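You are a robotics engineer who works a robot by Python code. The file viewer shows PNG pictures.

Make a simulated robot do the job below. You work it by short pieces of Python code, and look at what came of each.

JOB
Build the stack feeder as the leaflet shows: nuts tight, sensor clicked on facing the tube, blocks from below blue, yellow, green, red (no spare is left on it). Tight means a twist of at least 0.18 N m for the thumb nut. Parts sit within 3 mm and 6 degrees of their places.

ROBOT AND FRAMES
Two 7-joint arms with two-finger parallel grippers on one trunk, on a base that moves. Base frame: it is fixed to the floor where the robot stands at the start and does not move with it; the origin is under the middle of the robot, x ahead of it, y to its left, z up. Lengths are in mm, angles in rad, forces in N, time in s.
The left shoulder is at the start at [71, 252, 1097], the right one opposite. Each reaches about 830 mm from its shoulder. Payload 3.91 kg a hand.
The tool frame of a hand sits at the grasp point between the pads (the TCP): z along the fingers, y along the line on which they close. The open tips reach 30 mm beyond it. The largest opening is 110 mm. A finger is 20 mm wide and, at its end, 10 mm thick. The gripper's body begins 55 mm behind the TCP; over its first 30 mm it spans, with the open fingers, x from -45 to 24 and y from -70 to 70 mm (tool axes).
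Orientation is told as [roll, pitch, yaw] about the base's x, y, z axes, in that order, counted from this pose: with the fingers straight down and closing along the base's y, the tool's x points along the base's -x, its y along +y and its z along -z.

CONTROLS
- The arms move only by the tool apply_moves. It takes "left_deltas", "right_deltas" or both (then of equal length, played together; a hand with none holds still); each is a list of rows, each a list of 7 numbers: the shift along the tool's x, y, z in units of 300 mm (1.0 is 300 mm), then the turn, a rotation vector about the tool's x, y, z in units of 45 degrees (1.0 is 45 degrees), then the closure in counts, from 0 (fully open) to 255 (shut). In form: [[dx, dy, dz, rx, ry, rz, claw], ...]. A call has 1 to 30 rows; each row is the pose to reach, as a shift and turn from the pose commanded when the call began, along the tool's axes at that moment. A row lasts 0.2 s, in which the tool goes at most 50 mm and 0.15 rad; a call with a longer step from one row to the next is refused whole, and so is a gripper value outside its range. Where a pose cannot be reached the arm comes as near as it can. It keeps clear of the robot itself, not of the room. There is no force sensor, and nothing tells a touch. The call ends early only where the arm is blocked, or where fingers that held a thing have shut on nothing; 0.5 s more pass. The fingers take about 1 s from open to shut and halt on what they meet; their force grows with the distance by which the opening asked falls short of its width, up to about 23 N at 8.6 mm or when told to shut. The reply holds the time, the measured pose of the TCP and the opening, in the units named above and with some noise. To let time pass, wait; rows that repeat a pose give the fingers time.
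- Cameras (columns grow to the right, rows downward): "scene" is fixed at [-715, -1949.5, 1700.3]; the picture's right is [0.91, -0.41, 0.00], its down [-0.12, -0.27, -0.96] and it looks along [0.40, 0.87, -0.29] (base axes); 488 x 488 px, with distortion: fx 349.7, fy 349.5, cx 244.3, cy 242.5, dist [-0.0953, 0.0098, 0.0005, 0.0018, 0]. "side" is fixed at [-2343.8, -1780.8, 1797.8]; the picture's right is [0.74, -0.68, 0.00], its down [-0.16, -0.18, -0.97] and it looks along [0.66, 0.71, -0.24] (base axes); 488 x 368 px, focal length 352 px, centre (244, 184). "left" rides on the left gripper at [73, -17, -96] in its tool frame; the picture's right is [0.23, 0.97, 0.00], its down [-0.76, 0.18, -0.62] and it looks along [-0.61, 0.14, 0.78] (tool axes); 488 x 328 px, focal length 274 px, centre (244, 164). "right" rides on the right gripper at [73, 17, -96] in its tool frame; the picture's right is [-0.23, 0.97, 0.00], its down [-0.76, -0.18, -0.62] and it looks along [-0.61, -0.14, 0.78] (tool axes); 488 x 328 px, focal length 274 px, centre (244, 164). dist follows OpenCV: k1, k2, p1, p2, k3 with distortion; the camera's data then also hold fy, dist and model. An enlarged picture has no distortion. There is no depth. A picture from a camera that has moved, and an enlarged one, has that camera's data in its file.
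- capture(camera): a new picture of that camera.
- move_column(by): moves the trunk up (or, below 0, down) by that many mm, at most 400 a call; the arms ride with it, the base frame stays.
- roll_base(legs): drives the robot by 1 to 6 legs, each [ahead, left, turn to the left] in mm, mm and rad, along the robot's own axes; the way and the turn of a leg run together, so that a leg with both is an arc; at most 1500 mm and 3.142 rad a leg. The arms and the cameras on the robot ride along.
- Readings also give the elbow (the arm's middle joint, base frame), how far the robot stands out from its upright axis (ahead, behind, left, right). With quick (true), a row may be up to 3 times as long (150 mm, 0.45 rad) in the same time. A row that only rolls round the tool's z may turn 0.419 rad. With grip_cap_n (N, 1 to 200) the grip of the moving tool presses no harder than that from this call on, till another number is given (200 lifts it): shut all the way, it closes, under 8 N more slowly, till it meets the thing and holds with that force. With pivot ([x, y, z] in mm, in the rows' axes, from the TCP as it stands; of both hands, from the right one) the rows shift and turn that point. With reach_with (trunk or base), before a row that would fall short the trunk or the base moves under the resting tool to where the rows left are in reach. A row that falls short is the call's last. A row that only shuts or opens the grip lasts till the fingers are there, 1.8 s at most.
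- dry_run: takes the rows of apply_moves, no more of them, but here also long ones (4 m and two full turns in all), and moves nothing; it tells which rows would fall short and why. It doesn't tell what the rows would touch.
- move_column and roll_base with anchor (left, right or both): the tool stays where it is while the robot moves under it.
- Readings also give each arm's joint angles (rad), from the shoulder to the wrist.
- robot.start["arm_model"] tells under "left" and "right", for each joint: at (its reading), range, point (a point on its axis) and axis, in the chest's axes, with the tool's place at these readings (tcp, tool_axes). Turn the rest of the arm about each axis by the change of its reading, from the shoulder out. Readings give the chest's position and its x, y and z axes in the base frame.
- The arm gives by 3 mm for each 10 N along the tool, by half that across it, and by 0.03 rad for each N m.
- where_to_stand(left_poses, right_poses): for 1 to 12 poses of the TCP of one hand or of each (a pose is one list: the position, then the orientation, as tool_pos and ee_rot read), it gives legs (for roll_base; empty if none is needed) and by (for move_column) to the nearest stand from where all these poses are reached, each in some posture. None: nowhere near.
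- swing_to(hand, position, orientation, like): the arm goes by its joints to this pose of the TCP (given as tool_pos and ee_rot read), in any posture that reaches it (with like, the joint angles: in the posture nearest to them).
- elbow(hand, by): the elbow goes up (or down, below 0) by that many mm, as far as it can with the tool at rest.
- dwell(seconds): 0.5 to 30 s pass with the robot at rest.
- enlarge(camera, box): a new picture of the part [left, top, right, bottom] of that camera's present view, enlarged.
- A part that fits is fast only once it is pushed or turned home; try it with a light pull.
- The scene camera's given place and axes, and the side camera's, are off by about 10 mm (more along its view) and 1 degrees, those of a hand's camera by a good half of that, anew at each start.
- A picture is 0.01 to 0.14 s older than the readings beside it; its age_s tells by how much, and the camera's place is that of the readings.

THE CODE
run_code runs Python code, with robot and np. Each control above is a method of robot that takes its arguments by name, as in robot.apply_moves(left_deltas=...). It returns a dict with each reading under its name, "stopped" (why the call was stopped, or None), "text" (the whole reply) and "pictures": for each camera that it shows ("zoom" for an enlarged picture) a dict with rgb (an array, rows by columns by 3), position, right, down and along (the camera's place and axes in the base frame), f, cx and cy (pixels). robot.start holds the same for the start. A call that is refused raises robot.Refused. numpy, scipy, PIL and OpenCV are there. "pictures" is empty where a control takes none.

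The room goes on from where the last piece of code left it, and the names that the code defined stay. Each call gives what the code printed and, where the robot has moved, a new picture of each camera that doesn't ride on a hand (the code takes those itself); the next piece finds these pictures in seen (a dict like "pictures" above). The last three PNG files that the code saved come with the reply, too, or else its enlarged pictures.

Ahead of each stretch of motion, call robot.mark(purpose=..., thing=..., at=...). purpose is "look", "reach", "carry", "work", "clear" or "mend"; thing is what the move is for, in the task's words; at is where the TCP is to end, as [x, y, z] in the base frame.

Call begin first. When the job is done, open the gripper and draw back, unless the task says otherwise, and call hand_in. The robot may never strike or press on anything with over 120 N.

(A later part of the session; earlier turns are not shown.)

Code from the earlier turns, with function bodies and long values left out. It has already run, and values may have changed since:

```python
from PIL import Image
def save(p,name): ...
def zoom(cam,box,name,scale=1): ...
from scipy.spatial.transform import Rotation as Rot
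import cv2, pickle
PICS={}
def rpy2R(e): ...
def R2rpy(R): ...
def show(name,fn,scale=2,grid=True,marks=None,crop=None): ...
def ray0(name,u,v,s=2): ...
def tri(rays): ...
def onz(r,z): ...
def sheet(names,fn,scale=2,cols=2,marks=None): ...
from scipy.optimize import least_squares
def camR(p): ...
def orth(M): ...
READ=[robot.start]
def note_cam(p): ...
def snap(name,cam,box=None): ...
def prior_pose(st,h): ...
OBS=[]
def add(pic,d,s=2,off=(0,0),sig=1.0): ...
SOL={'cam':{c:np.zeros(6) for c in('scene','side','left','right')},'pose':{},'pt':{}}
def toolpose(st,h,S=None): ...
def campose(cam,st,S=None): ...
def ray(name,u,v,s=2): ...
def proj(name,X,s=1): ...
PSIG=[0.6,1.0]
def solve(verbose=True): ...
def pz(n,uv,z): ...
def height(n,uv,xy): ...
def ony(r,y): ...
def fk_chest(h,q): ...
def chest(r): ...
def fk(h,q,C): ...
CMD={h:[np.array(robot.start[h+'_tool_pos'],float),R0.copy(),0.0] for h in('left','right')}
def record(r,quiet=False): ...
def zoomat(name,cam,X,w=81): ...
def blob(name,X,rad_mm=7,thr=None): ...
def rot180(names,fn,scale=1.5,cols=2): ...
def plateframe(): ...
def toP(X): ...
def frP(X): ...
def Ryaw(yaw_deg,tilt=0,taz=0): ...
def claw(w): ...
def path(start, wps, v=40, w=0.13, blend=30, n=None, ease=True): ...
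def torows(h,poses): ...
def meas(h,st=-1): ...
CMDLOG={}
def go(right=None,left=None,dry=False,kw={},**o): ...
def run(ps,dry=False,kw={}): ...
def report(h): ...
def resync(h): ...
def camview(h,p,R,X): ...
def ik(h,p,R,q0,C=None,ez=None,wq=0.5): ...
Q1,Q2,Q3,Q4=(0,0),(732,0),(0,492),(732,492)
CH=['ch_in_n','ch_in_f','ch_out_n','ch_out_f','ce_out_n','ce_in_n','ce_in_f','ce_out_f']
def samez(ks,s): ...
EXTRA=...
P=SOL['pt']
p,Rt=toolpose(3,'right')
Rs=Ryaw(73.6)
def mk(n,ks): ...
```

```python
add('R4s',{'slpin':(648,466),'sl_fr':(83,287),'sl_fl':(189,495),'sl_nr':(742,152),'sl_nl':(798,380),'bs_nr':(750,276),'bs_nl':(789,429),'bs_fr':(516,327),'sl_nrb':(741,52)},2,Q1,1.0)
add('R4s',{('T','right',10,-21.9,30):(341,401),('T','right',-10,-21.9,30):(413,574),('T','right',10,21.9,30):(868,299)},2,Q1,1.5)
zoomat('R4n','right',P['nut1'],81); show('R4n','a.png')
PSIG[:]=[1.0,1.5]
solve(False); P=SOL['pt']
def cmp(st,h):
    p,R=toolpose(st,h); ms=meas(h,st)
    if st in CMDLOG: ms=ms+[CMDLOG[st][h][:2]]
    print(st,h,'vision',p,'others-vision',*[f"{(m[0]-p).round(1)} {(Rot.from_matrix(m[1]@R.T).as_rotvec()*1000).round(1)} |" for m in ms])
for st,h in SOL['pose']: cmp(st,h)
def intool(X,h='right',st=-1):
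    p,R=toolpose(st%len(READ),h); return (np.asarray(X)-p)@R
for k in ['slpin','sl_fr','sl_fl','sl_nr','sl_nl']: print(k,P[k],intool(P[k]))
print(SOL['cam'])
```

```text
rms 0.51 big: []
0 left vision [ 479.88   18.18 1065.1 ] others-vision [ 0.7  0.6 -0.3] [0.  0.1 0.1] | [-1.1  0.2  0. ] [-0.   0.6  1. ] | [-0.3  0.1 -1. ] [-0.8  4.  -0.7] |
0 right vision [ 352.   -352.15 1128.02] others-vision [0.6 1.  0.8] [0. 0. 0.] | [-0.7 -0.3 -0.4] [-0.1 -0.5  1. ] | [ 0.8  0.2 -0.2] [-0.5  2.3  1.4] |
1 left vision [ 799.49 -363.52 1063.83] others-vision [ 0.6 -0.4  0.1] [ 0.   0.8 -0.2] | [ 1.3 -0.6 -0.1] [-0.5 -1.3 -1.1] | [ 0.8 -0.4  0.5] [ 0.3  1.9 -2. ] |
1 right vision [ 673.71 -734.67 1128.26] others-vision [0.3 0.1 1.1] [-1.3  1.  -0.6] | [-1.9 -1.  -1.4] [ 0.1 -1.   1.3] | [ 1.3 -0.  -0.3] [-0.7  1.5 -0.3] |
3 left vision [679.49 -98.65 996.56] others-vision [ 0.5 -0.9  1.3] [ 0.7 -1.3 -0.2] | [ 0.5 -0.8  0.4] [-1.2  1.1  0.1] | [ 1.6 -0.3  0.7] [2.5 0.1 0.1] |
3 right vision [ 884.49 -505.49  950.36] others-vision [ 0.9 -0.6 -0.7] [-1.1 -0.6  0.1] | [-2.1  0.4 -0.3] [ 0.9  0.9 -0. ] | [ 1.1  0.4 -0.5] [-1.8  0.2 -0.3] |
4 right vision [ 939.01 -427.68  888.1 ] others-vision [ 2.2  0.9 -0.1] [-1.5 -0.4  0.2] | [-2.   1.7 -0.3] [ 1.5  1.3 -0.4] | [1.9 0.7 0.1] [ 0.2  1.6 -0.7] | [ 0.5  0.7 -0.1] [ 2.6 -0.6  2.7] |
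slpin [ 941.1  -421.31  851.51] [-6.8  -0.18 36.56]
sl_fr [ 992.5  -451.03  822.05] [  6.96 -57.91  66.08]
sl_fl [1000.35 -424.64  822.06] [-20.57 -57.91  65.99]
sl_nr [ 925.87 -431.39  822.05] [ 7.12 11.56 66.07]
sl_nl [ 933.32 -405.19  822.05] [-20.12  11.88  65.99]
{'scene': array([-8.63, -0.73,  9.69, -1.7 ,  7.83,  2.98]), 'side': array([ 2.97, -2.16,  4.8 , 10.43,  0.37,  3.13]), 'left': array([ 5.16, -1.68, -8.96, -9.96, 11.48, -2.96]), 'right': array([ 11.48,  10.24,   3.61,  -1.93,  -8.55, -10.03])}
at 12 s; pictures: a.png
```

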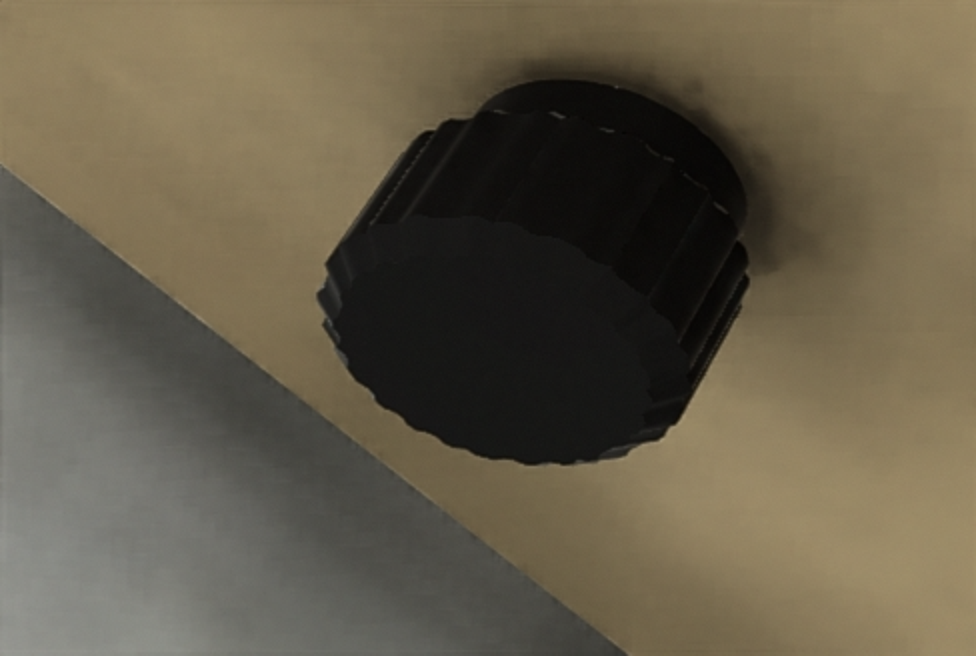

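```python
def rel(h,d): return CMD[h][0]+CMD[h][1]@np.array(d,float)
def go_grip(h,wps,c,kw={},after=None,**o):
    ps=path(CMD[h],wps,**o) if wps else []
    last=ps[-1] if ps else tuple(CMD[h])
    if ps: ps.append(last)
    ps.append((last[0],last[1],c))
    if after: ps+=path(ps[-1],after[0],**after[1])
    return run({h:ps},kw=kw)
go_grip('right',[(rel('right',[-6.8,-0.2,32.3]),)],255,v=20)
snap('R5s','right',[140,90,300,198]); show('R5s','a.png')
```

```text
st 5 rows 6 t 14.2 stopped: None chest [373.8, -384.2, 1106.0]
["right joints allow a turn about the tool's z of: [3.491, -2.618]"]
  right cmd [ 941.61 -420.53  855.7 ] grip 23.2 q [1.981, 0.105, -1.52, 0.99, 1.45, -1.541, -0.393] elb [725.4, -639.8, 1057.7]
   meas-cmd [ 1.1 -0.6  1.9] [-2.1 -3.6 -2.6] | [-1.6 -0.7 -0.2] [-1.2 -2.1 -4.2] | [ 0.2 -0.7  1.2] [-3.  -3.6 -3.5] |
at 14 s; pictures: scene, side, a.png
```

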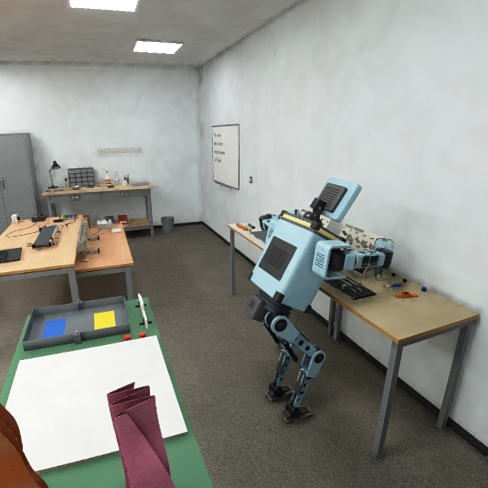

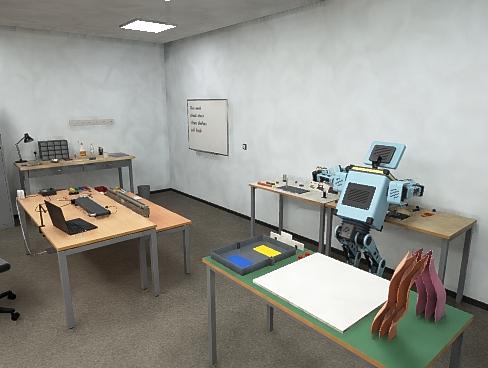

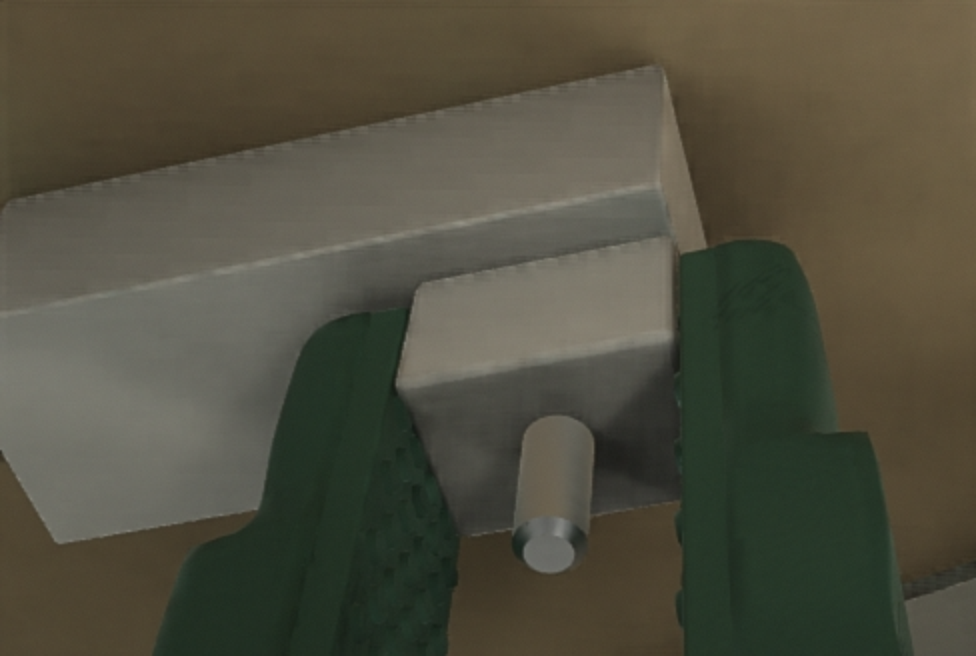

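```python
add('R4n',{'nut1':(494,353)},2,Q1,3)
PY=np.degrees(plateframe()[1]); tgt=frP([0.2,72.1,867.7]); print(tgt,PY)
robot.mark(purpose='carry',thing='pusher',at=tgt.tolist())
Rp=Ryaw(PY)
w=[([935,-424,905],),([860,-420,942],Ryaw(62)),(tgt+[0,0,74],Rp),(tgt+[0,0,32],Rp)]
go(right=w,dry=True); go(right=w,blend=25)
snap('R6','right'); snap('R6s','right',[110,70,330,218]); zoomat('L6s','left',tgt+[0,-15,-15],110)
show('R6','a.png');show('R6s','b.png');show('L6s','c.png')
```

```text
[ 690.93 -386.41  867.7 ] -2.5567603593279813
15 rows: every row is in reach
st 6 rows 15 t 17.6 stopped: None chest [373.7, -384.3, 1106.5]
["right joints allow a turn about the tool's z of: [1.222, -4.712]"]
  right cmd [ 690.93 -386.41  899.7 ] grip 23.2 q [1.99, 0.265, -1.497, 2.032, 1.499, -1.656, 1.806] elb [718.6, -691.9, 1063.1]
   meas-cmd [-0.1  0.1 -0.7] [ 1.  -0.   1.6] | [-0.6 -0.7 -1.8] [ 1.8 -5.3  2.9] | [-0.5 -0.3 -0.9] [ 1.3 -1.8  2.7] |
at 18 s; pictures: scene, side, a.png, b.png, c.png
```

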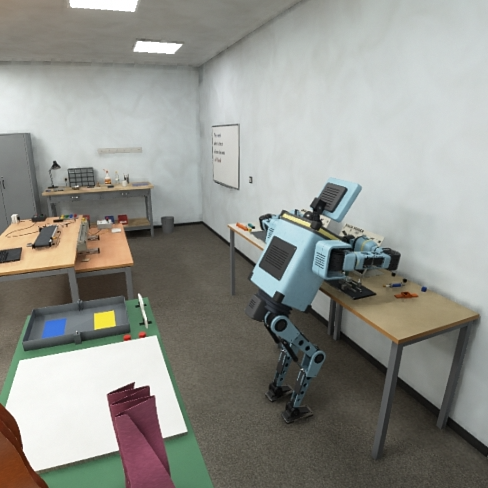

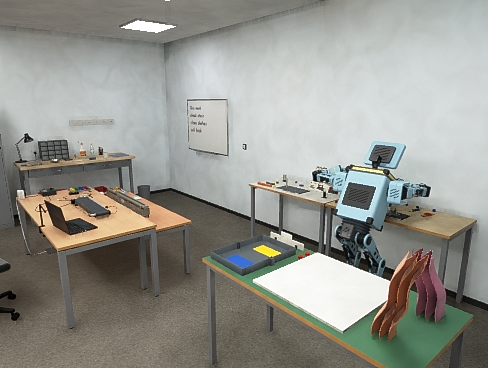

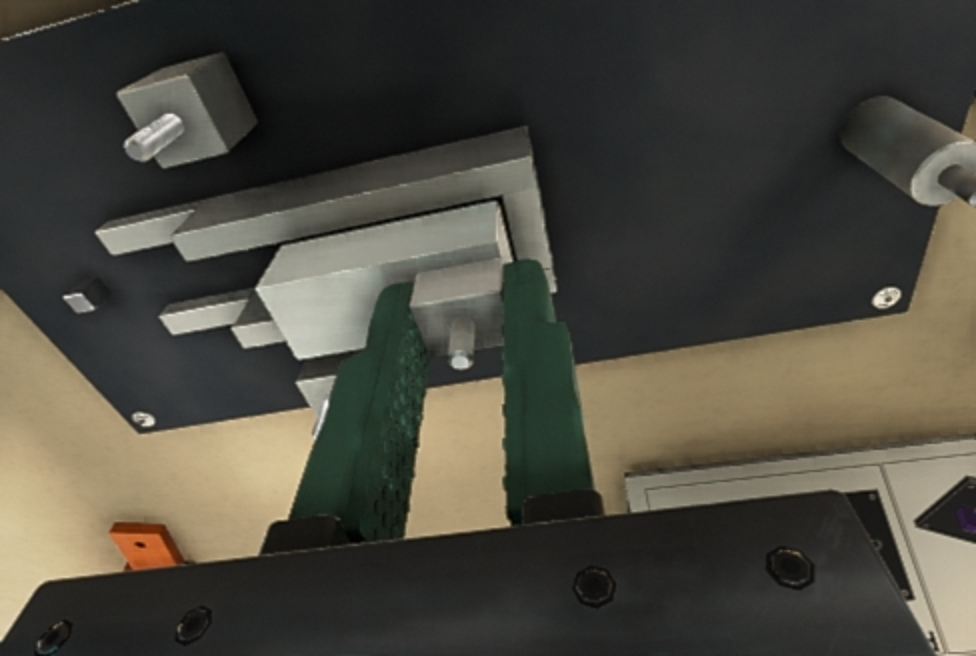

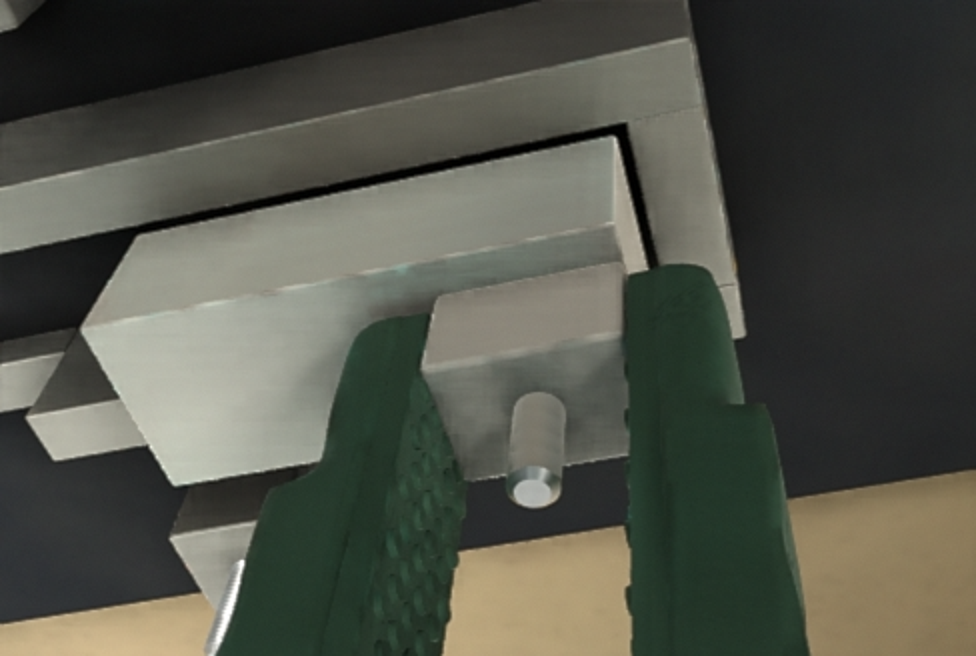

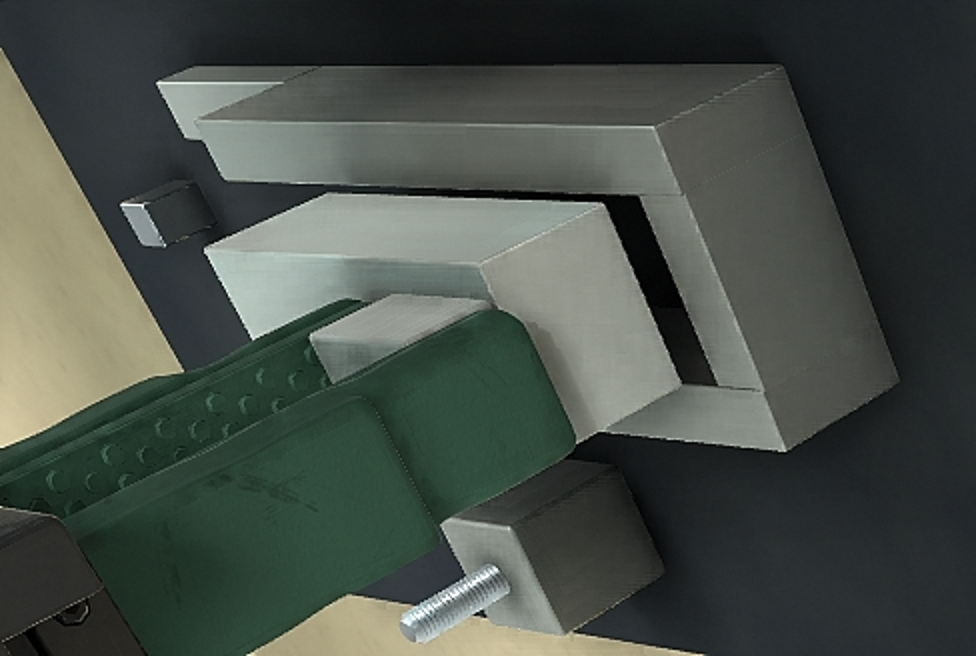

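```python
import time
add('R6s',{'ch_in_n':(627,123),'ch_out_n':(691,37),'ch_out_f':(746,336),'ce_in_f':(26,416),'ce_out_f':(55,461),'pF_b':(169,538),'h6rb':(614,135),'h6rt':(613,226),'h6nb':(137,236),'h6nt':(81,328),'h6b':(423,371)},2,Q1,0.8)
add('R6',{'ce_out_n':(172,236),'ce_in_n':(186,261)},2,Q1,0.6)
add('L6s',{'ch_in_n':(639,196),'ch_out_n':(654,127),'ch_in_f':(717,386),'ch_out_f':(785,451),'ce_out_n':(195,121),'ce_in_n':(224,180),'peg':(141,225),'studF':(409,627),'pF_b':(441,522),'pF_d':(510,528),'pF_c':(566,634),'h6rb':(606,204),'h6rt':(479,265),'h6nb':(329,193),'h6nt':(203,249),'h6b':(309,337)},2,Q1,0.8)
def autoscrews(cam,ks='ABCD'):
    st=len(READ)-1; got=[]
    for k in ks:
        n=f'{cam}{st}_{k}'; X=SOL['pt'][k]; o,R=campose(cam,st)
        if ((X-o)@R)[2]<20: continue
        zoomat(n,cam,X); c=proj(n,X); H,W=PICS[n]['rgb'].shape[:2]
        if not(10<c[0]<W-10 and 10<c[1]<H-10): continue
        b,_=blob(n,X,8)
        if b is None: continue
        ring=proj(n,X+4.7*np.array([[np.cos(a),np.sin(a),0] for a in np.linspace(0,6.283,40)[:-1]])); ar=cv2.contourArea(ring.astype(np.float32))
        ok=0.8<b[1]/ar<1.25
        if ok: add(n,{k:b[0]},1,Q1,1.3)
        got.append((k,ok,round(b[1]/ar,2),(b[0]-c).round(1)))
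    print(cam,got)
autoscrews('right')
zoomat('R6p','right',P['peg']); zoomat('R6n','right',P['studN']-[0,0,15]); sheet(['R6p','R6n'],'a.png',1.5)
t=time.time(); solve(False); P=SOL['pt']; print(time.time()-t)
for k in ['h6rb','h6rt','h6nb','h6nt','h6b']+CH: print(k,toP(P[k]))
print(toP(onz(ray('L6s',682,386),P['h6rb'][2])),toP(onz(ray('R6s',174,486),P['h6nt'][2])),toP(onz(ray('R6s',532,493),P['h6rt'][2]+29.5)))
cmp(6,'right');cmp(6,'left')
```

```text
right [('B', True, 1.07, array([-7.4, -3.5])), ('D', True, 1.04, array([7.7, 1.8]))]
rms 0.53 big: []
2.6722257137298584
h6rb [-14.58  83.85 840.44]
h6rt [-14.56  83.69 864.35]
h6nb [-14.51  13.92 840.4 ]
h6nt [-14.82  14.31 864.39]
h6b [ -9.68  60.42 880.26]
ch_in_n [-14.03  85.76 836.15]
ch_in_f [ 14.72  85.82 836.21]
ch_out_n [-24.    96.24 836.22]
ch_out_f [ 24.55  95.99 836.27]
ce_out_n [-23.98 -21.43 836.21]
ce_in_n [-14.36 -22.17 836.21]
ce_in_f [ 14.9  -22.08 836.2 ]
ce_out_f [ 24.54 -22.05 836.26]
[ 13.17  83.16 840.44] [ 12.69  14.16 864.39] [ -0.68  71.63 893.85]
6 right vision [ 690.18 -386.36  899.3 ] others-vision [ 0.6  0.1 -0.3] [-0.8  2.5  1.2] | [ 0.2 -0.8 -1.4] [-0.  -2.8  2.5] | [ 0.3 -0.4 -0.5] [-0.5  0.7  2.3] | [ 0.8 -0.1  0.4] [-1.8  2.5 -0.4] |
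6 left vision [679.84 -98.95 996.57] others-vision [ 0.2 -0.5  1.4] [ 0.   1.  -0.3] | [ 0.2 -0.4  0.5] [-1.2 -0.2  0.7] | [-0.  -0.8 -0.2] [ 1.4  0.4 -0.6] | [ 0.2 -1.  -1.6] [-0.9  1.4 -0.5] |
at 18 s; pictures: a.png
```

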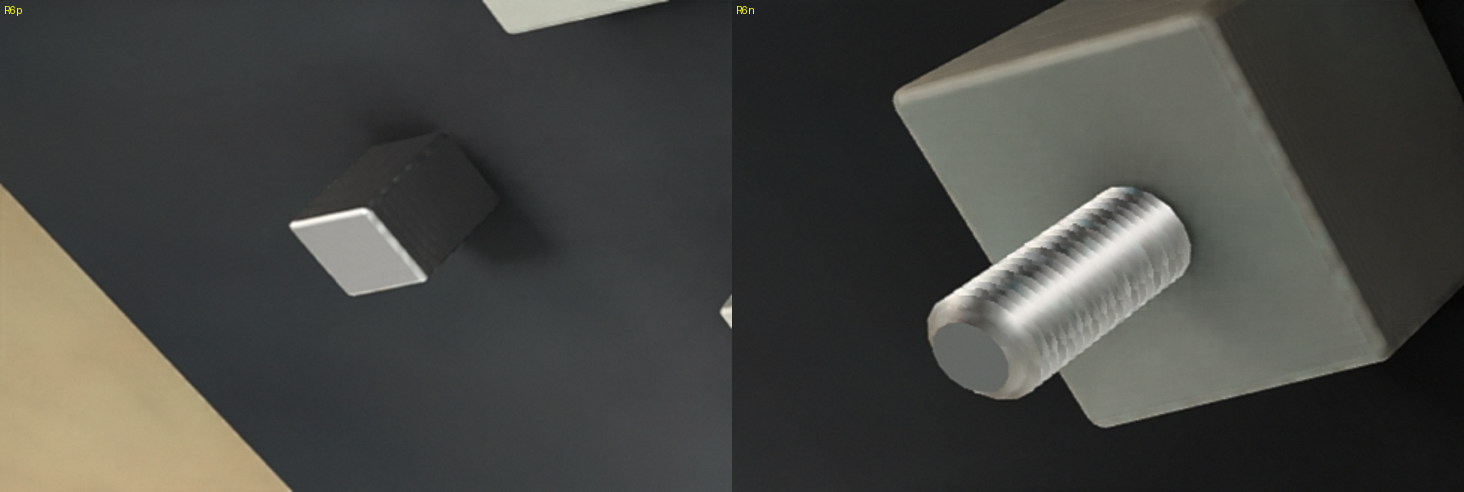

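```python
add('R6p',{'peg':(358,252)},1.5,Q1,1.3); add('R6n',{'studN':(970,357)},1.5,Q2,1.5)
def dP(d): return Rot.from_euler('z',plateframe()[1]).apply(np.array(d,float))
c=CMD['right'][0]
go(right=[(c+dP([1.0,0.3,-1.5]),),(c+dP([1.0,0.3,-7]),)],v=4,blend=1)
snap('R7s','right',[110,70,330,218]); zoomat('L7s','left',tgt+[0,-15,-15],110)
sheet(['R7s','L7s'],'a.png',2,1)
```

```text
st 7 rows 4 t 18.6 stopped: None chest [374.3, -383.0, 1107.5]
["right joints allow a turn about the tool's z of: [1.222, -4.712]"]
  right cmd [ 691.95 -386.15  892.7 ] grip 23.2 q [1.979, 0.264, -1.506, 2.026, 1.484, -1.649, 1.805] elb [718.0, -690.9, 1060.3]
   meas-cmd [0.5 0.9 0. ] [ 2.  -0.1  2.6] | [-1.9  0.3  0. ] [ 2.9 -5.   2.8] | [0.2 1.5 0.8] [ 1.8 -1.4 -1.5] |
at 19 s; pictures: scene, side, a.png
```

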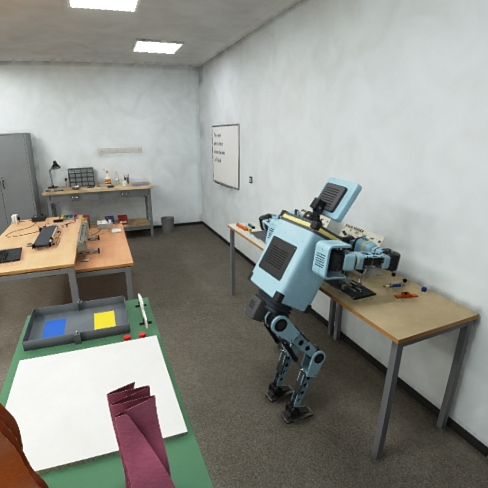

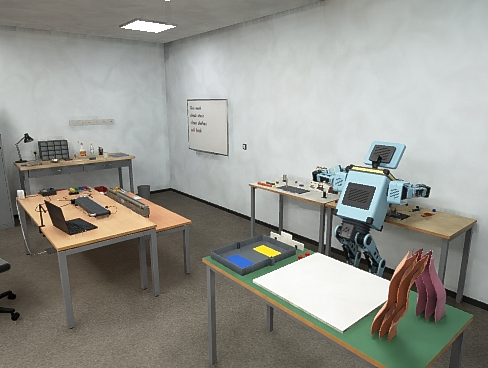

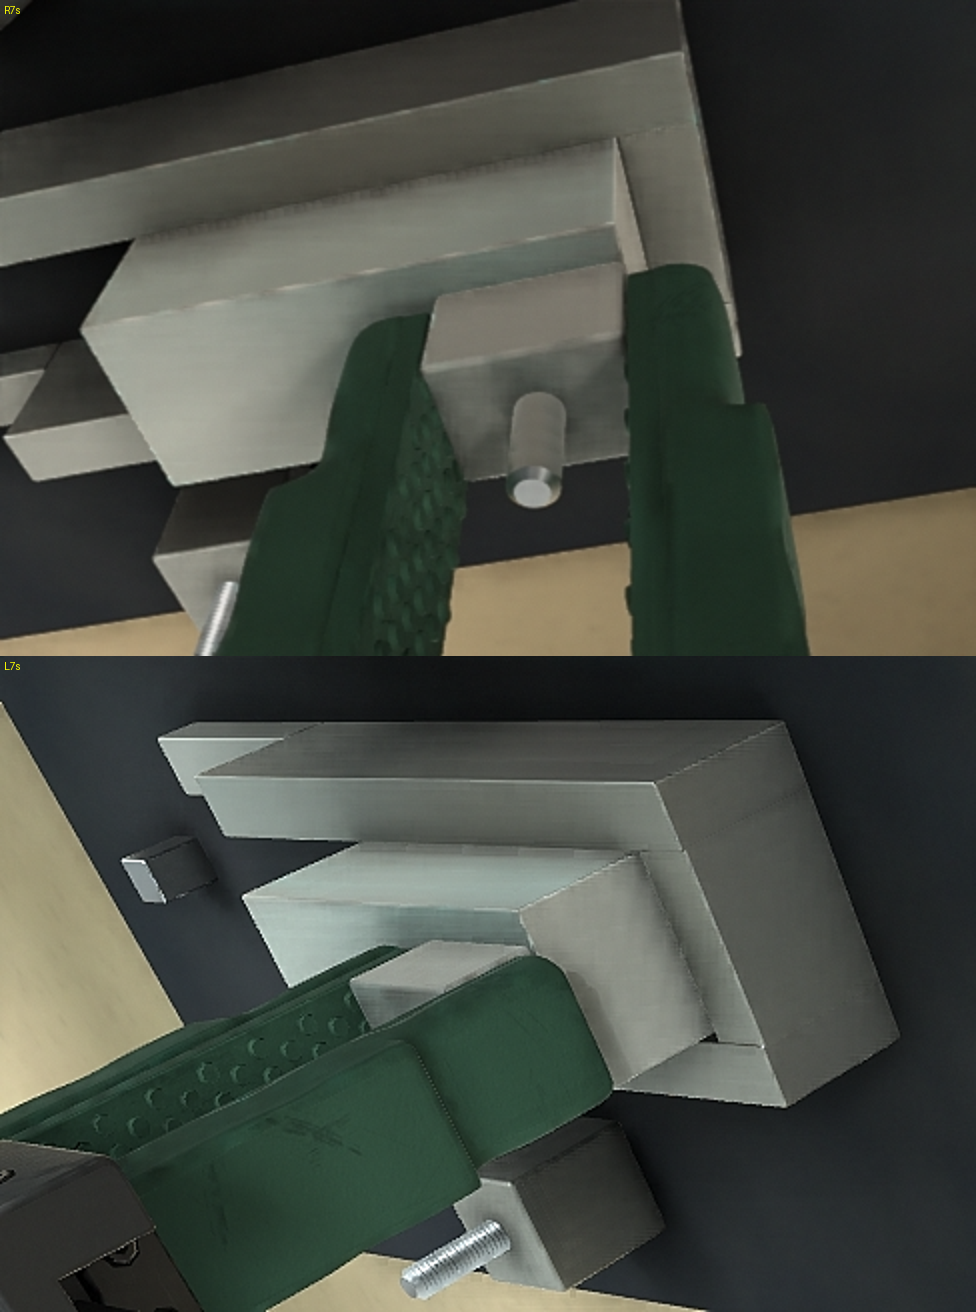

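```python
def pnp(h,st=None):
    st=len(READ)-1 if st is None else st
    obs=[o for o in OBS if PICS[o[0]]['cam']==h and PICS[o[0]]['st']==st and o[1] in SOL['pt']]
    def f(x):
        SOL['pose'][(st,h)]=x; r=[]
        for pic,k,u,v,sg in obs: r+=list((proj(pic,SOL['pt'][k])-[u,v])/sg)
        return r+list(x/np.repeat(PSIG,3))
    s=least_squares(f,np.zeros(6),loss='soft_l1',f_scale=2); f(s.x)
    print('pnp',h,len(obs),'rms',np.sqrt(np.mean(s.fun[:-6]**2)).round(2),s.x)
def T2(*a):
    X,e=tri([ray(n,*(np.array(uv)-(off if off is not None else (0,0))),s) for n,uv,s,off in a]); return X,e
add('R7s',{'ch_out_n':(683,53),'ce_in_f':(3,435),'ce_out_f':(33,481),'pF_b':(151,556),'ch_out_f':(742,355)},2,Q1,.8); autoscrews('right'); pnp('right')
add('L7s',{'ch_out_n':(655,783),'ch_in_f':(718,1042),'ch_out_f':(786,1107),'ce_out_n':(196,777),'ce_in_n':(225,836),'peg':(142,881),'studF':(411,1284)},2,(0,656),.8); pnp('left')
for a,b in [((613,226),(519,911)),((81,328),(243,897)),((423,371),(349,981))]:
    X,e=T2(('R7s',a,2,None),('L7s',b,2,(0,656))); print(toP(X),e)
cmp(7,'right')
```

```text
right [('B', True, 1.07, array([-3.8, -3.9])), ('D', True, 1.03, array([ 5.8, -2.1]))]
pnp right 7 rms 0.71 [-0.26  0.27  0.83 -0.67 -0.38 -1.6 ]
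pnp left 7 rms 0.37 [-0.25  0.46 -0.69  0.45 -0.14 -0.02]
[-13.75  84.74 858.43] [0.1, 0.1]
[-13.82  15.18 858.37] [0.2, 0.2]
[ -9.04  61.51 874.51] [0.0, 0.0]
7 right vision [ 690.94 -385.31  893.53] others-vision [ 1.5  0.  -0.8] [0.2 2.8 1.5] | [-0.9 -0.5 -0.8] [ 1.1 -2.1  1.7] | [ 1.2  0.7 -0. ] [ 0.   1.5 -2.6] | [ 1.  -0.8 -0.8] [-1.8  2.9 -1.1] |
at 19 s; pictures: 105_zoom.png, 106_zoom.png, 107_zoom.png
```

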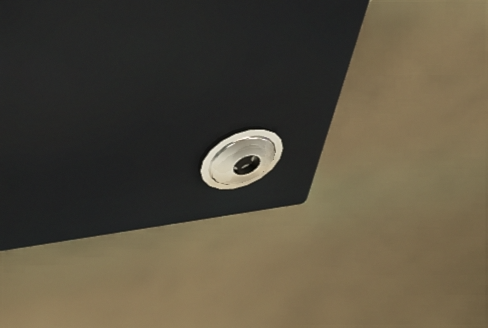

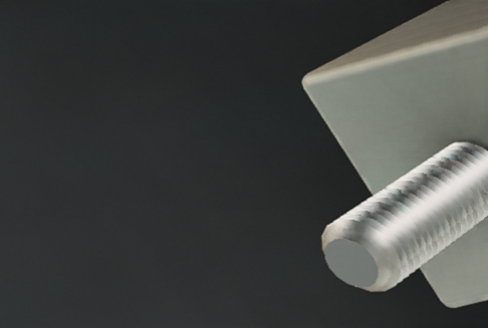

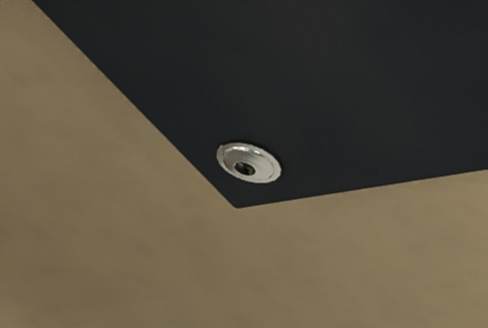

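```python
c=CMD['right'][0]
go(right=[(c+dP([0.1,-0.5,-24.2]),)],v=12)
snap('R8s','right',[110,70,330,218]); zoomat('L8s','left',tgt+[0,-15,-15],110)
sheet(['R8s','L8s'],'a.png',2,1)
```

```text
st 8 rows 4 t 19.7 stopped: None chest [374.6, -383.1, 1107.5]
["right joints allow a turn about the tool's z of: [1.222, -4.712]"]
  right cmd [ 692.02 -386.66  868.5 ] grip 23.2 q [1.941, 0.265, -1.543, 2.025, 1.426, -1.623, 1.801] elb [717.6, -695.6, 1048.2]
   meas-cmd [-0.4  1.   0.8] [ 1.9 -3.1 -0.4] | [-2.   1.5 -0.7] [ 2.3 -6.8  1.3] | [-0.6  2.3  1.8] [ 2.3 -5.6  1.6] |
at 20 s; pictures: scene, side, a.png
```

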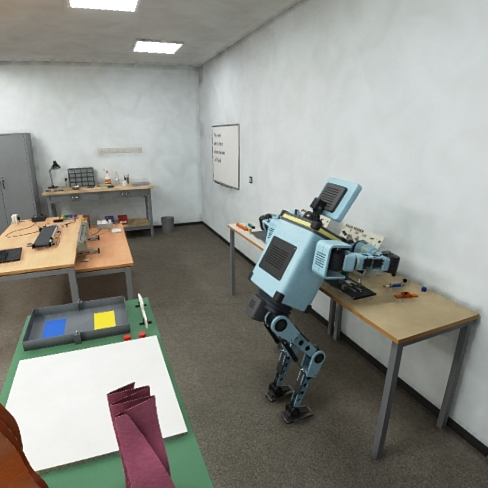

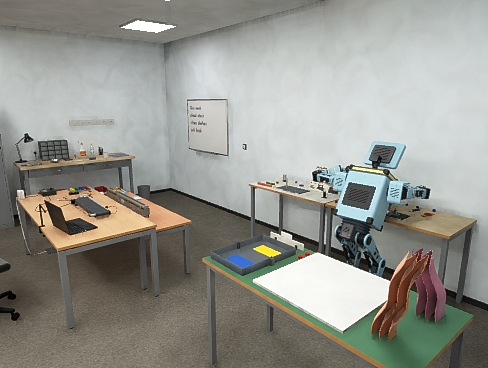

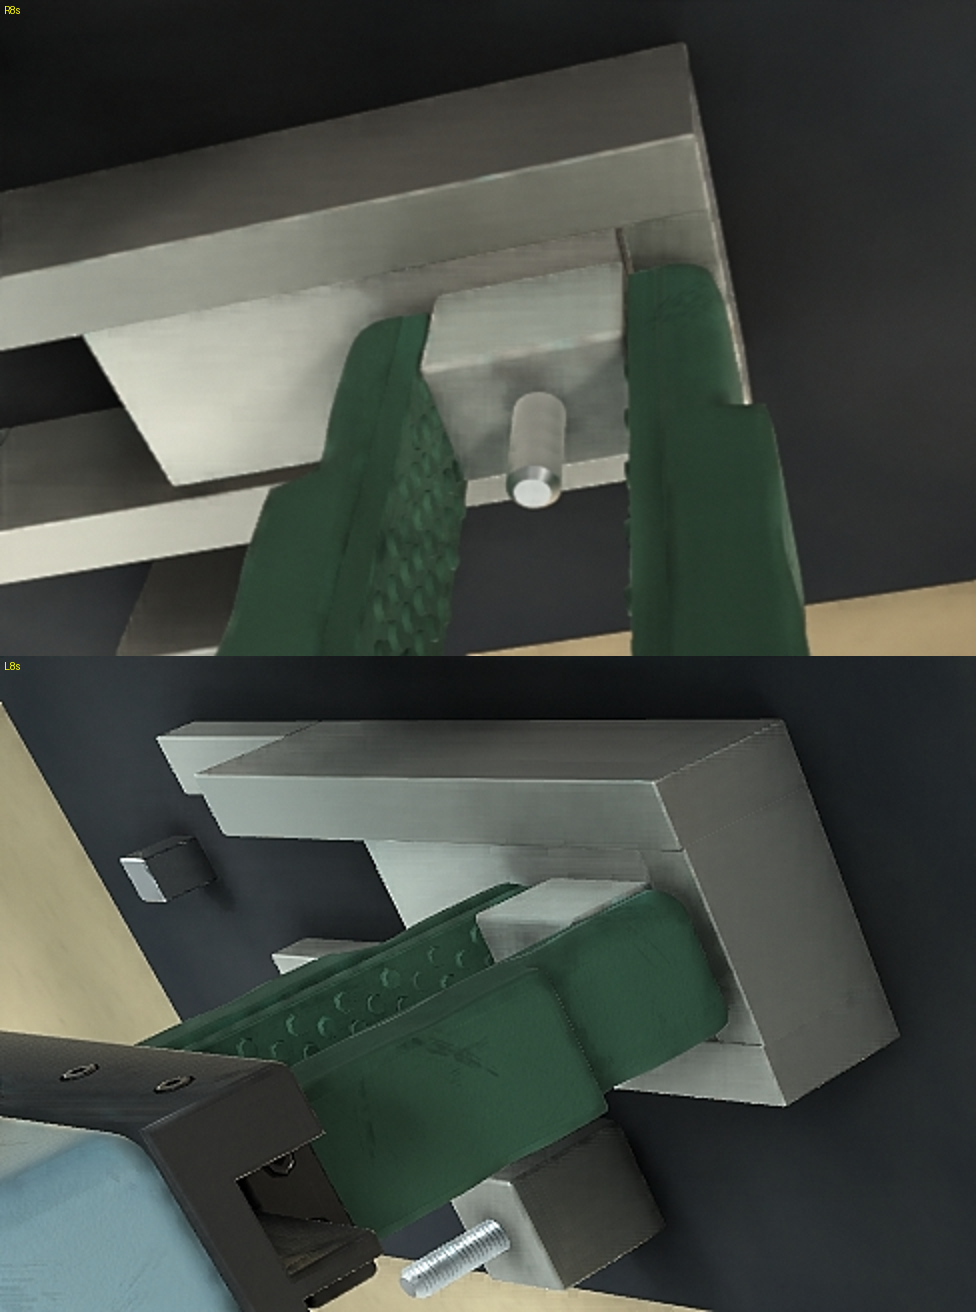

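```python
add('R8s',{'ch_out_n':(694,134),'ch_in_n':(622,227)},2,Q1,.8); autoscrews('right','BD'); pnp('right')
add('L8s',{'ch_out_n':(654,782),'ch_in_f':(717,1041),'ch_out_f':(785,1106),'ce_out_n':(194,775),'ce_in_n':(224,835),'peg':(141,880),'studF':(410,1283)},2,(0,656),.8); pnp('left')
X,e=T2(('R8s',(423,371),2,None),('L8s',(475,916),2,(0,656))); print(toP(X),e)
print(toP(onz(ray('R8s',532,493),X[2]+13.6)))
for k in ['geye','seye','cb_nr','cb_nl','cb_fr','cb_fl','pin']: print(k,P[k])
print(np.linalg.norm(P['geye']-P['seye']),toP(P['pin']))
# eye hole and post sizes
def dist_z(n,a,b,z,s=1.5,off=(0,0)): return np.linalg.norm(onz(ray(n,a[0]-off[0],a[1]-off[1],s),z)-onz(ray(n,b[0]-off[0],b[1]-off[1],s),z))
print('eye hole',dist_z('R3c',(1245,178),(1316,178),812.6,1.5,Q2),'outer',dist_z('R3c',(1192,178),(1367,178),812.6,1.5,Q2),'pin',dist_z('R8s',(507,487),(562,487),862,2))
def height(n,uv,xy,s=2,off=(0,0)):
    o,d=ray(n,uv[0]-off[0],uv[1]-off[1],s); t=((np.array(xy[:2])-o[:2])@d[:2])/(d[:2]@d[:2]); return o+t*d
print('post top',height('L3c',(155,611),P['pin'],1.5,Q3))
print('eye bottom',height('L1c',(1149,99),P['geye'],1.5,Q2))
Image.new('RGB',(8,8)).save('a.png')
```

```text
right [('B', True, 1.08, array([-0.5, -8. ])), ('D', True, 1.04, array([ 7.8, -4.8]))]
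pnp right 4 rms 0.37 [ 0.12 -0.11  0.98 -0.64  0.18 -2.22]
pnp left 7 rms 0.48 [-0.17  0.45 -0.7   0.29 -0.3   0.19]
[ -9.16  61.4  850.74] [0.0, 0.0]
[ -0.15  72.56 864.34]
geye [ 891.26 -529.39  813.62]
seye [1017.33 -569.45  813.6 ]
cb_nr [ 923.37 -550.83  819.85]
cb_nl [ 929.81 -530.62  819.85]
cb_fr [ 933.96 -554.27  820.03]
cb_fl [ 940.85 -533.66  819.18]
pin [ 696.74 -254.51  863.81]
132.27327718766938 [ -0.01 204.29 863.81]
eye hole 7.228147124892495 outer 17.816109066884533 pin 6.076460815858155
post top [ 696.89 -254.44  849.84]
eye bottom [ 891.01 -529.69  804.48]
at 20 s; pictures: a.png
```

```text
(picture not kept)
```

```python
def release(h,wopen,wps,thing,kw={},**o):
    p,R,c=CMD[h]; first=(p,R,claw(wopen))
    return run({h:[first]+path(first,wps,**o)},kw=kw)
u=(P['geye']-P['seye']); u/=np.linalg.norm(u); yawc=np.degrees(np.arctan2(-u[1],-u[0])); gc=P['seye']+60*u; gc[2]=831; print(yawc,gc)
c=CMD['right'][0]
robot.mark(purpose='clear',thing='pusher',at=c.tolist())
run({'right':[(c,CMD['right'][1],claw(44))]})
robot.mark(purpose='reach',thing='cylinder',at=gc.tolist())
go(right=[(c+[0,0,55],),(gc+[-15,5,75],Ryaw(yawc)),(gc+[0,0,32],)],blend=25)
snap('R9','right'); zoomat('R9g','right',P['geye']); zoomat('R9s','right',P['seye']); zoomat('R9c','right',P['cb_fr']+[0,10,0]); zoomat('L9s','left',frP([0,72,850]))
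show('R9','a.png'); sheet(['R9g','R9s','R9c','L9s'],'b.png',1.5,marks={'R9g':mk('R9g',['geye']),'R9s':mk('R9s',['seye'])})
```

```text
-17.62747945047896 [ 960.14 -551.28  831.  ]
st 9 rows 1 t 20.5 stopped: None chest [374.3, -383.1, 1107.5]
["right joints allow a turn about the tool's z of: [1.222, -4.712]"]
  right cmd [ 692.02 -386.66  868.5 ] grip 44.0 q [1.939, 0.265, -1.545, 2.025, 1.426, -1.623, 1.801] elb [717.6, -695.6, 1048.2]
   meas-cmd [-0.5  1.4  0.6] [ 1.9 -3.1 -0.4] | [-3.   0.2 -1.4] [ 3.4 -4.9  1. ] | [-1.5  1.9  0.6] [ 0.4 -3.4  1.9] |
st 10 rows 12 t 23.3 stopped: None chest [374.4, -383.1, 1107.1]
["right joints allow a turn about the tool's z of: [1.92, -4.014]"]
  right cmd [ 960.14 -551.28  863.  ] grip 44.0 q [1.976, 0.384, -1.489, 1.105, 1.454, -1.559, 1.025] elb [710.8, -729.3, 1059.9]
   meas-cmd [ 1.6 -0.2 -0.5] [-4.2  3.4  5.7] | [-0.7 -1.  -2.2] [-1.1 -1.4  4.6] | [0.5 0.2 0.2] [-4.4  2.3  4.1] |
at 23 s; pictures: scene, side, a.png, b.png
```

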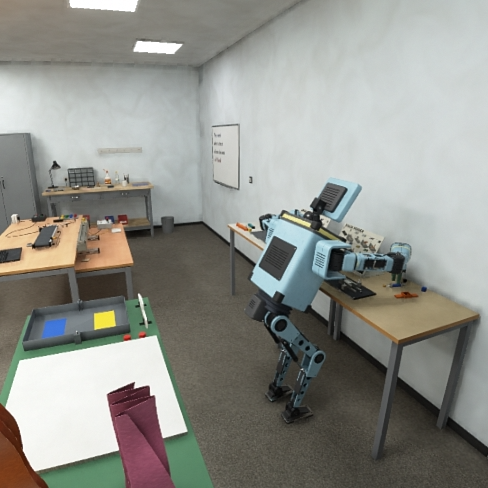

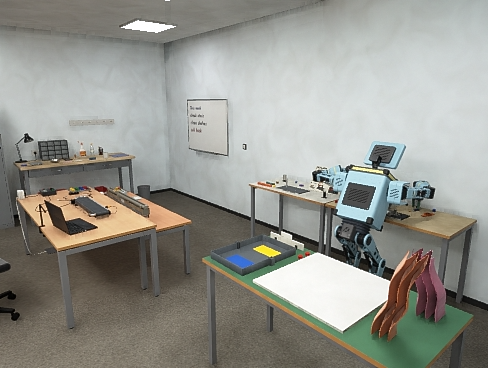

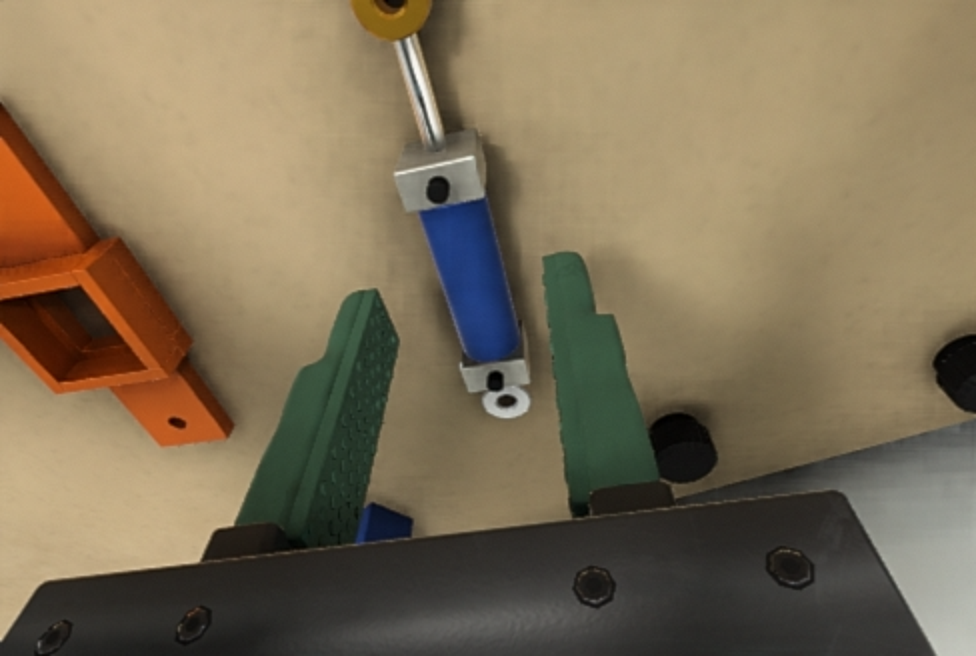

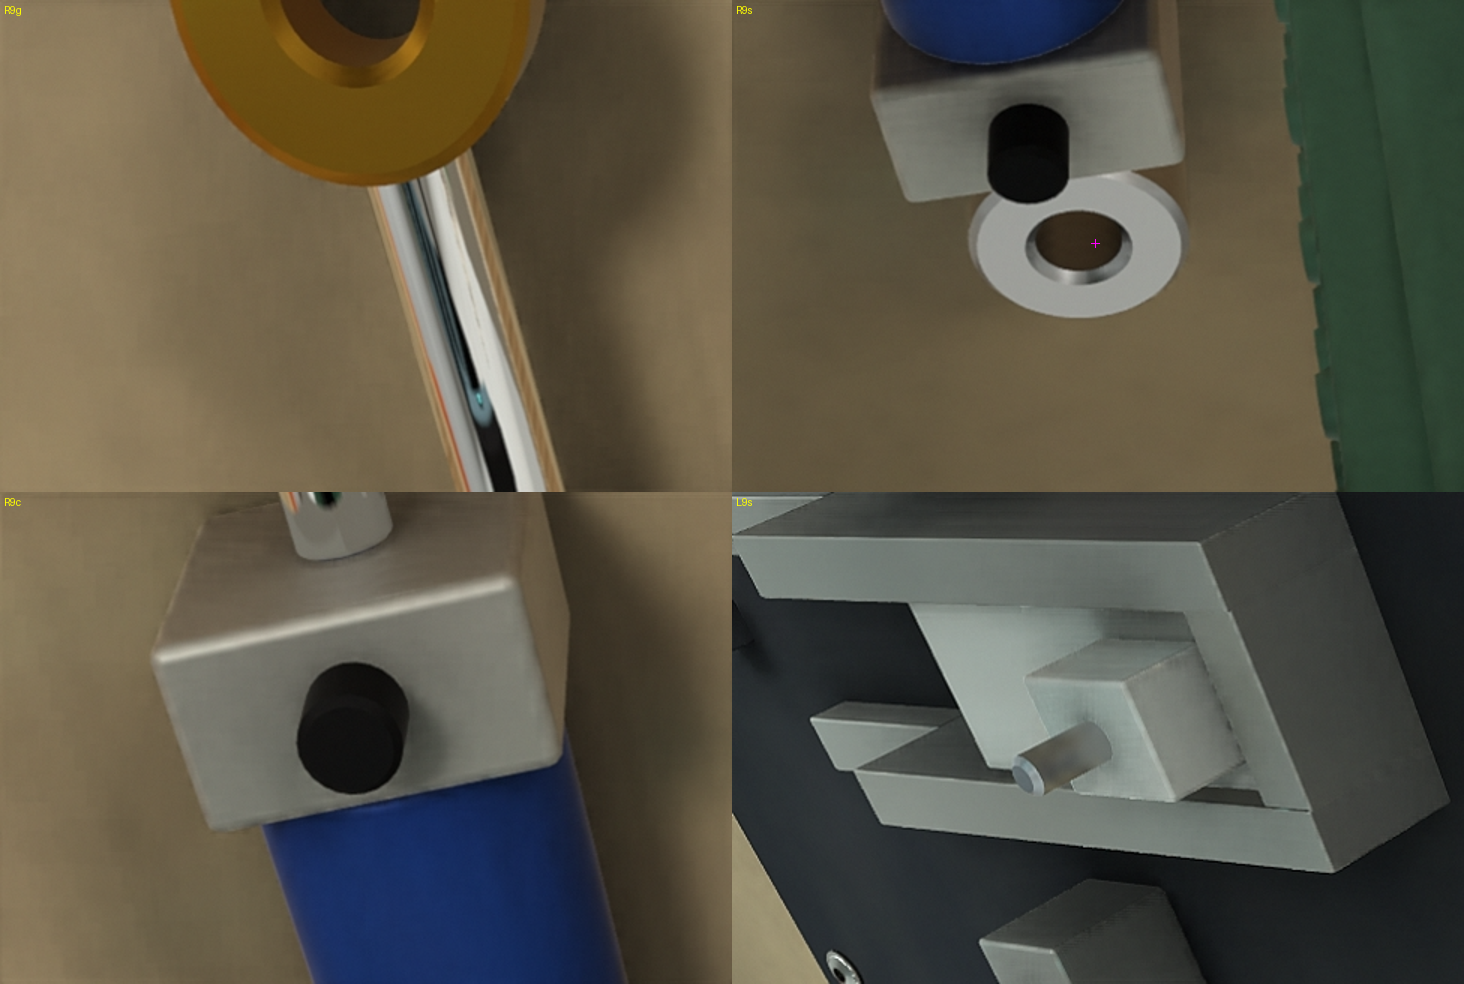

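```python
add('R9s',{'seye':(1079,246)},1.5,Q2); add('R9c',{'cb_nr':(153,656),'cb_nl':(511,581),'cb_fr':(212,833),'cb_fl':(560,763)},1.5,Q3,2); add('R9g',{'geye':(349,2)},1.5,Q1,2)
zoomat('R9n','right',P['nut2']); zoomat('R9b','right',P['bhF']); snap('R9k','right',[0,112,130,200]); snap('R9u','right',[160,230,241,285])
sheet(['R9n','R9b','R9k','R9u'],'a.png',1.5)
pnp('right')
for k in ['geye','seye']: print(k,intool(P[k]))
add('L9s',{'ch_out_n':(1199,543),'ch_in_n':(1183,612),'ch_in_f':(1265,805),'ch_out_f':(1333,872),'ce_in_n':(761,597),'ce_in_f':(854,770),'ce_out_f':(882,823),'pF_b':(979,941)},1.5,Q4,1); pnp('left')
print(toP(onz(ray('L9s',1024-732,778-492,1.5),863.8)))
```

```text
pnp right 6 rms 0.72 [-0.94  1.97  1.6   0.29  0.59  0.36]
geye [71.34 -0.59 49.7 ]
seye [-60.93  -1.31  49.62]
pnp left 8 rms 0.43 [-0.02  0.6  -0.59  0.42 -0.38 -0.16]
[ -0.26  72.71 863.8 ]
at 23 s; pictures: a.png
```

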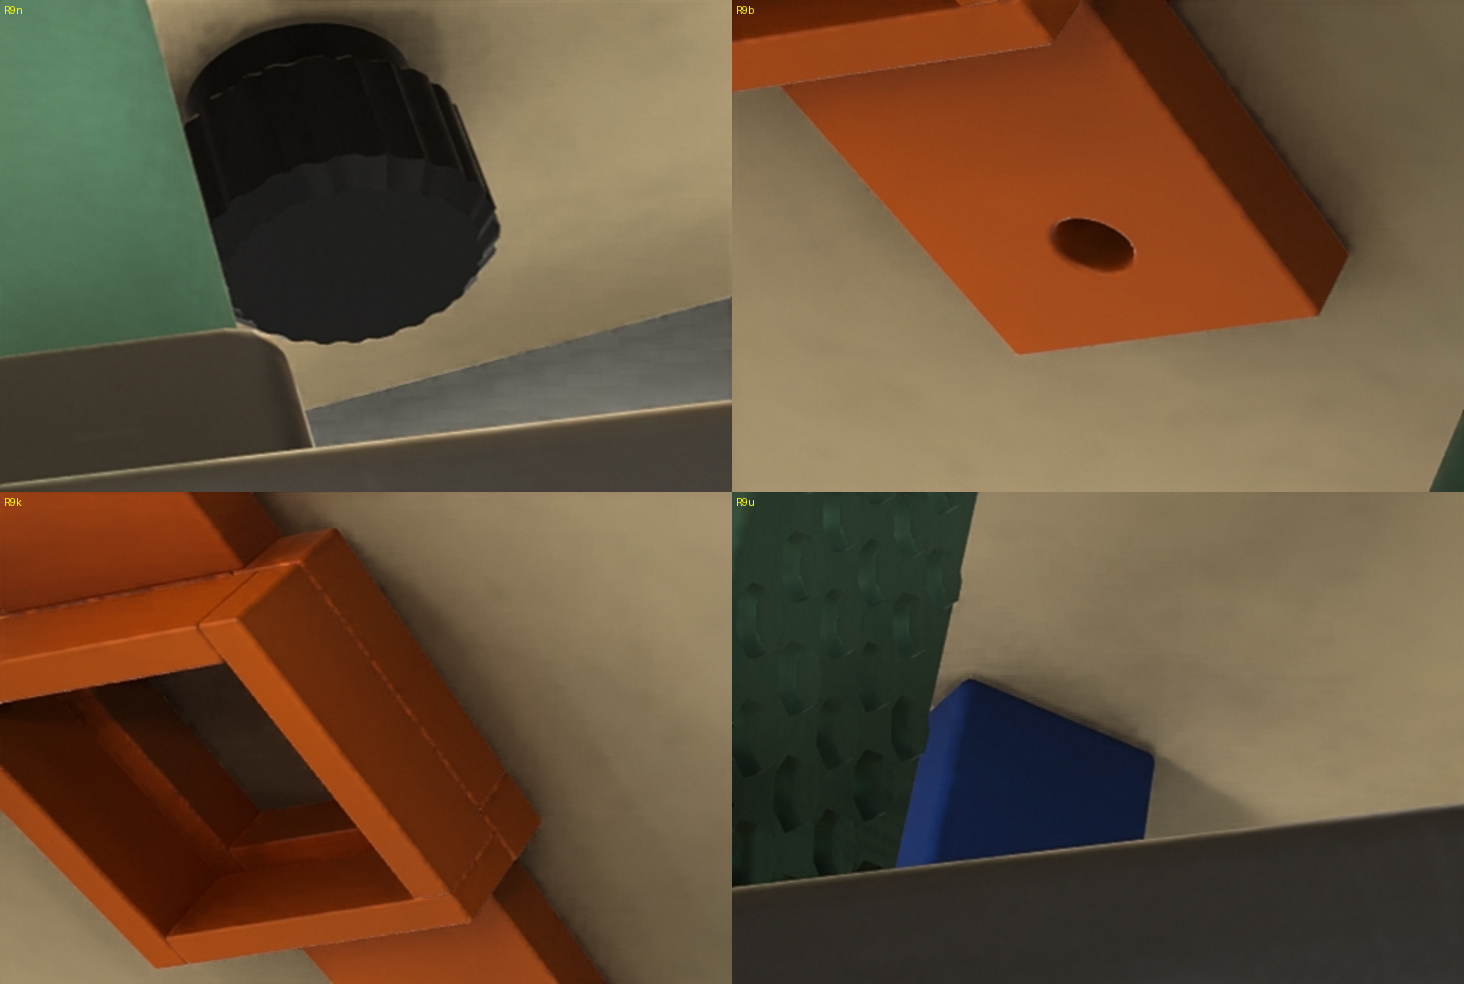

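```python
add('R9n',{'nut2':(353,263)},1.5,Q1,3); add('R9b',{'bhF':(1093,245)},1.5,Q2,1.2)
add('R9k',{'co_nl':(237,619),'co_fl':(470,921),'co_fr':(156,969)},1.5,Q3,1.2)
add('R1b',{'co_nl':(461,235),'co_fl':(419,368),'co_fr':(255,352),'co_nr':(291,221)},1.5,Q1,1)
add('s2',{'co_nl':(489,503),'co_fl':(575,500),'co_fr':(624,539),'co_nr':(533,544)},2,Q1,1)
solve(False); P=SOL['pt']; cmp(10,'right'); print(SOL['cam'])
for k in ['geye','seye']: print(k,intool(P[k]))
for k in ['bhN','bhF','co_nl','co_fl','co_fr','co_nr','nut1','nut2']: print(k,P[k])
print(np.linalg.norm(P['geye']-P['seye']))
```

```text
rms 0.55 big: [('R3n', 'nut2', [0.3, 2.9]), ('s2', 'co_nr', [2.5, -0.8])]
10 right vision [ 960.   -550.62  862.64] others-vision [ 1.7 -0.9 -0.1] [-1.3  1.8  0.1] | [-0.6 -1.7 -1.8] [ 1.7 -3.  -0.9] | [ 0.7 -0.5  0.5] [-1.5  0.7 -1.4] | [ 0.1 -0.7  0.4] [ 2.9 -1.6 -5.5] |
{'scene': array([-8.41, -0.39,  7.98, -1.75,  7.69,  2.26]), 'side': array([ 1.66, -0.38,  2.5 , 10.65,  0.59,  2.27]), 'left': array([  5.3 ,  -1.96,  -8.89, -10.88,  12.93,  -2.35]), 'right': array([ 11.53,  10.6 ,   3.36,  -1.79, -10.71,  -9.  ])}
geye [71.45 -0.5  49.38]
seye [-60.79  -1.37  49.32]
bhN [ 862.86 -661.54  805.96]
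bhF [ 969.   -697.68  805.72]
co_nl [ 901.68 -650.93  817.45]
co_fl [ 944.58 -665.35  817.82]
co_fr [ 930.03 -708.57  817.66]
co_nr [ 887.4  -693.58  817.73]
nut1 [1091.53 -417.8   816.84]
nut2 [1081.36 -523.79  815.99]
132.23814241643072
at 23 s; pictures: none, as the robot has not moved
```

```python
def rotz_tool(h,a): return CMD[h][1]@Rot.from_rotvec([0,0,a]).as_matrix()
go_grip('right',[(rel('right',[4.5,-0.9,31.5]),rotz_tool('right',0.005))],255,v=20)
snap('R11','right'); show('R11','a.png')
snap('R11g','right',[130,0,230,67]); snap('R11s','right',[205,205,286,260]); sheet(['R11g','R11s'],'b.png',1.5)
```

```text
st 11 rows 5 t 25.0 stopped: None chest [374.4, -383.0, 1107.1]
["right joints allow a turn about the tool's z of: [1.92, -4.014]"]
  right cmd [ 955.58 -550.77  831.5 ] grip 19.5 q [1.925, 0.386, -1.494, 1.112, 1.422, -1.515, 1.04] elb [706.5, -732.2, 1044.9]
   meas-cmd [ 1.1 -1.6 -0.9] [-4.1  0.3  1.7] | [-0.3 -0.8 -0.2] [-3.  -1.   1.6] | [1.2 0.7 1.6] [-3.4  0.5  1.1] |
at 25 s; pictures: scene, side, a.png, b.png
```

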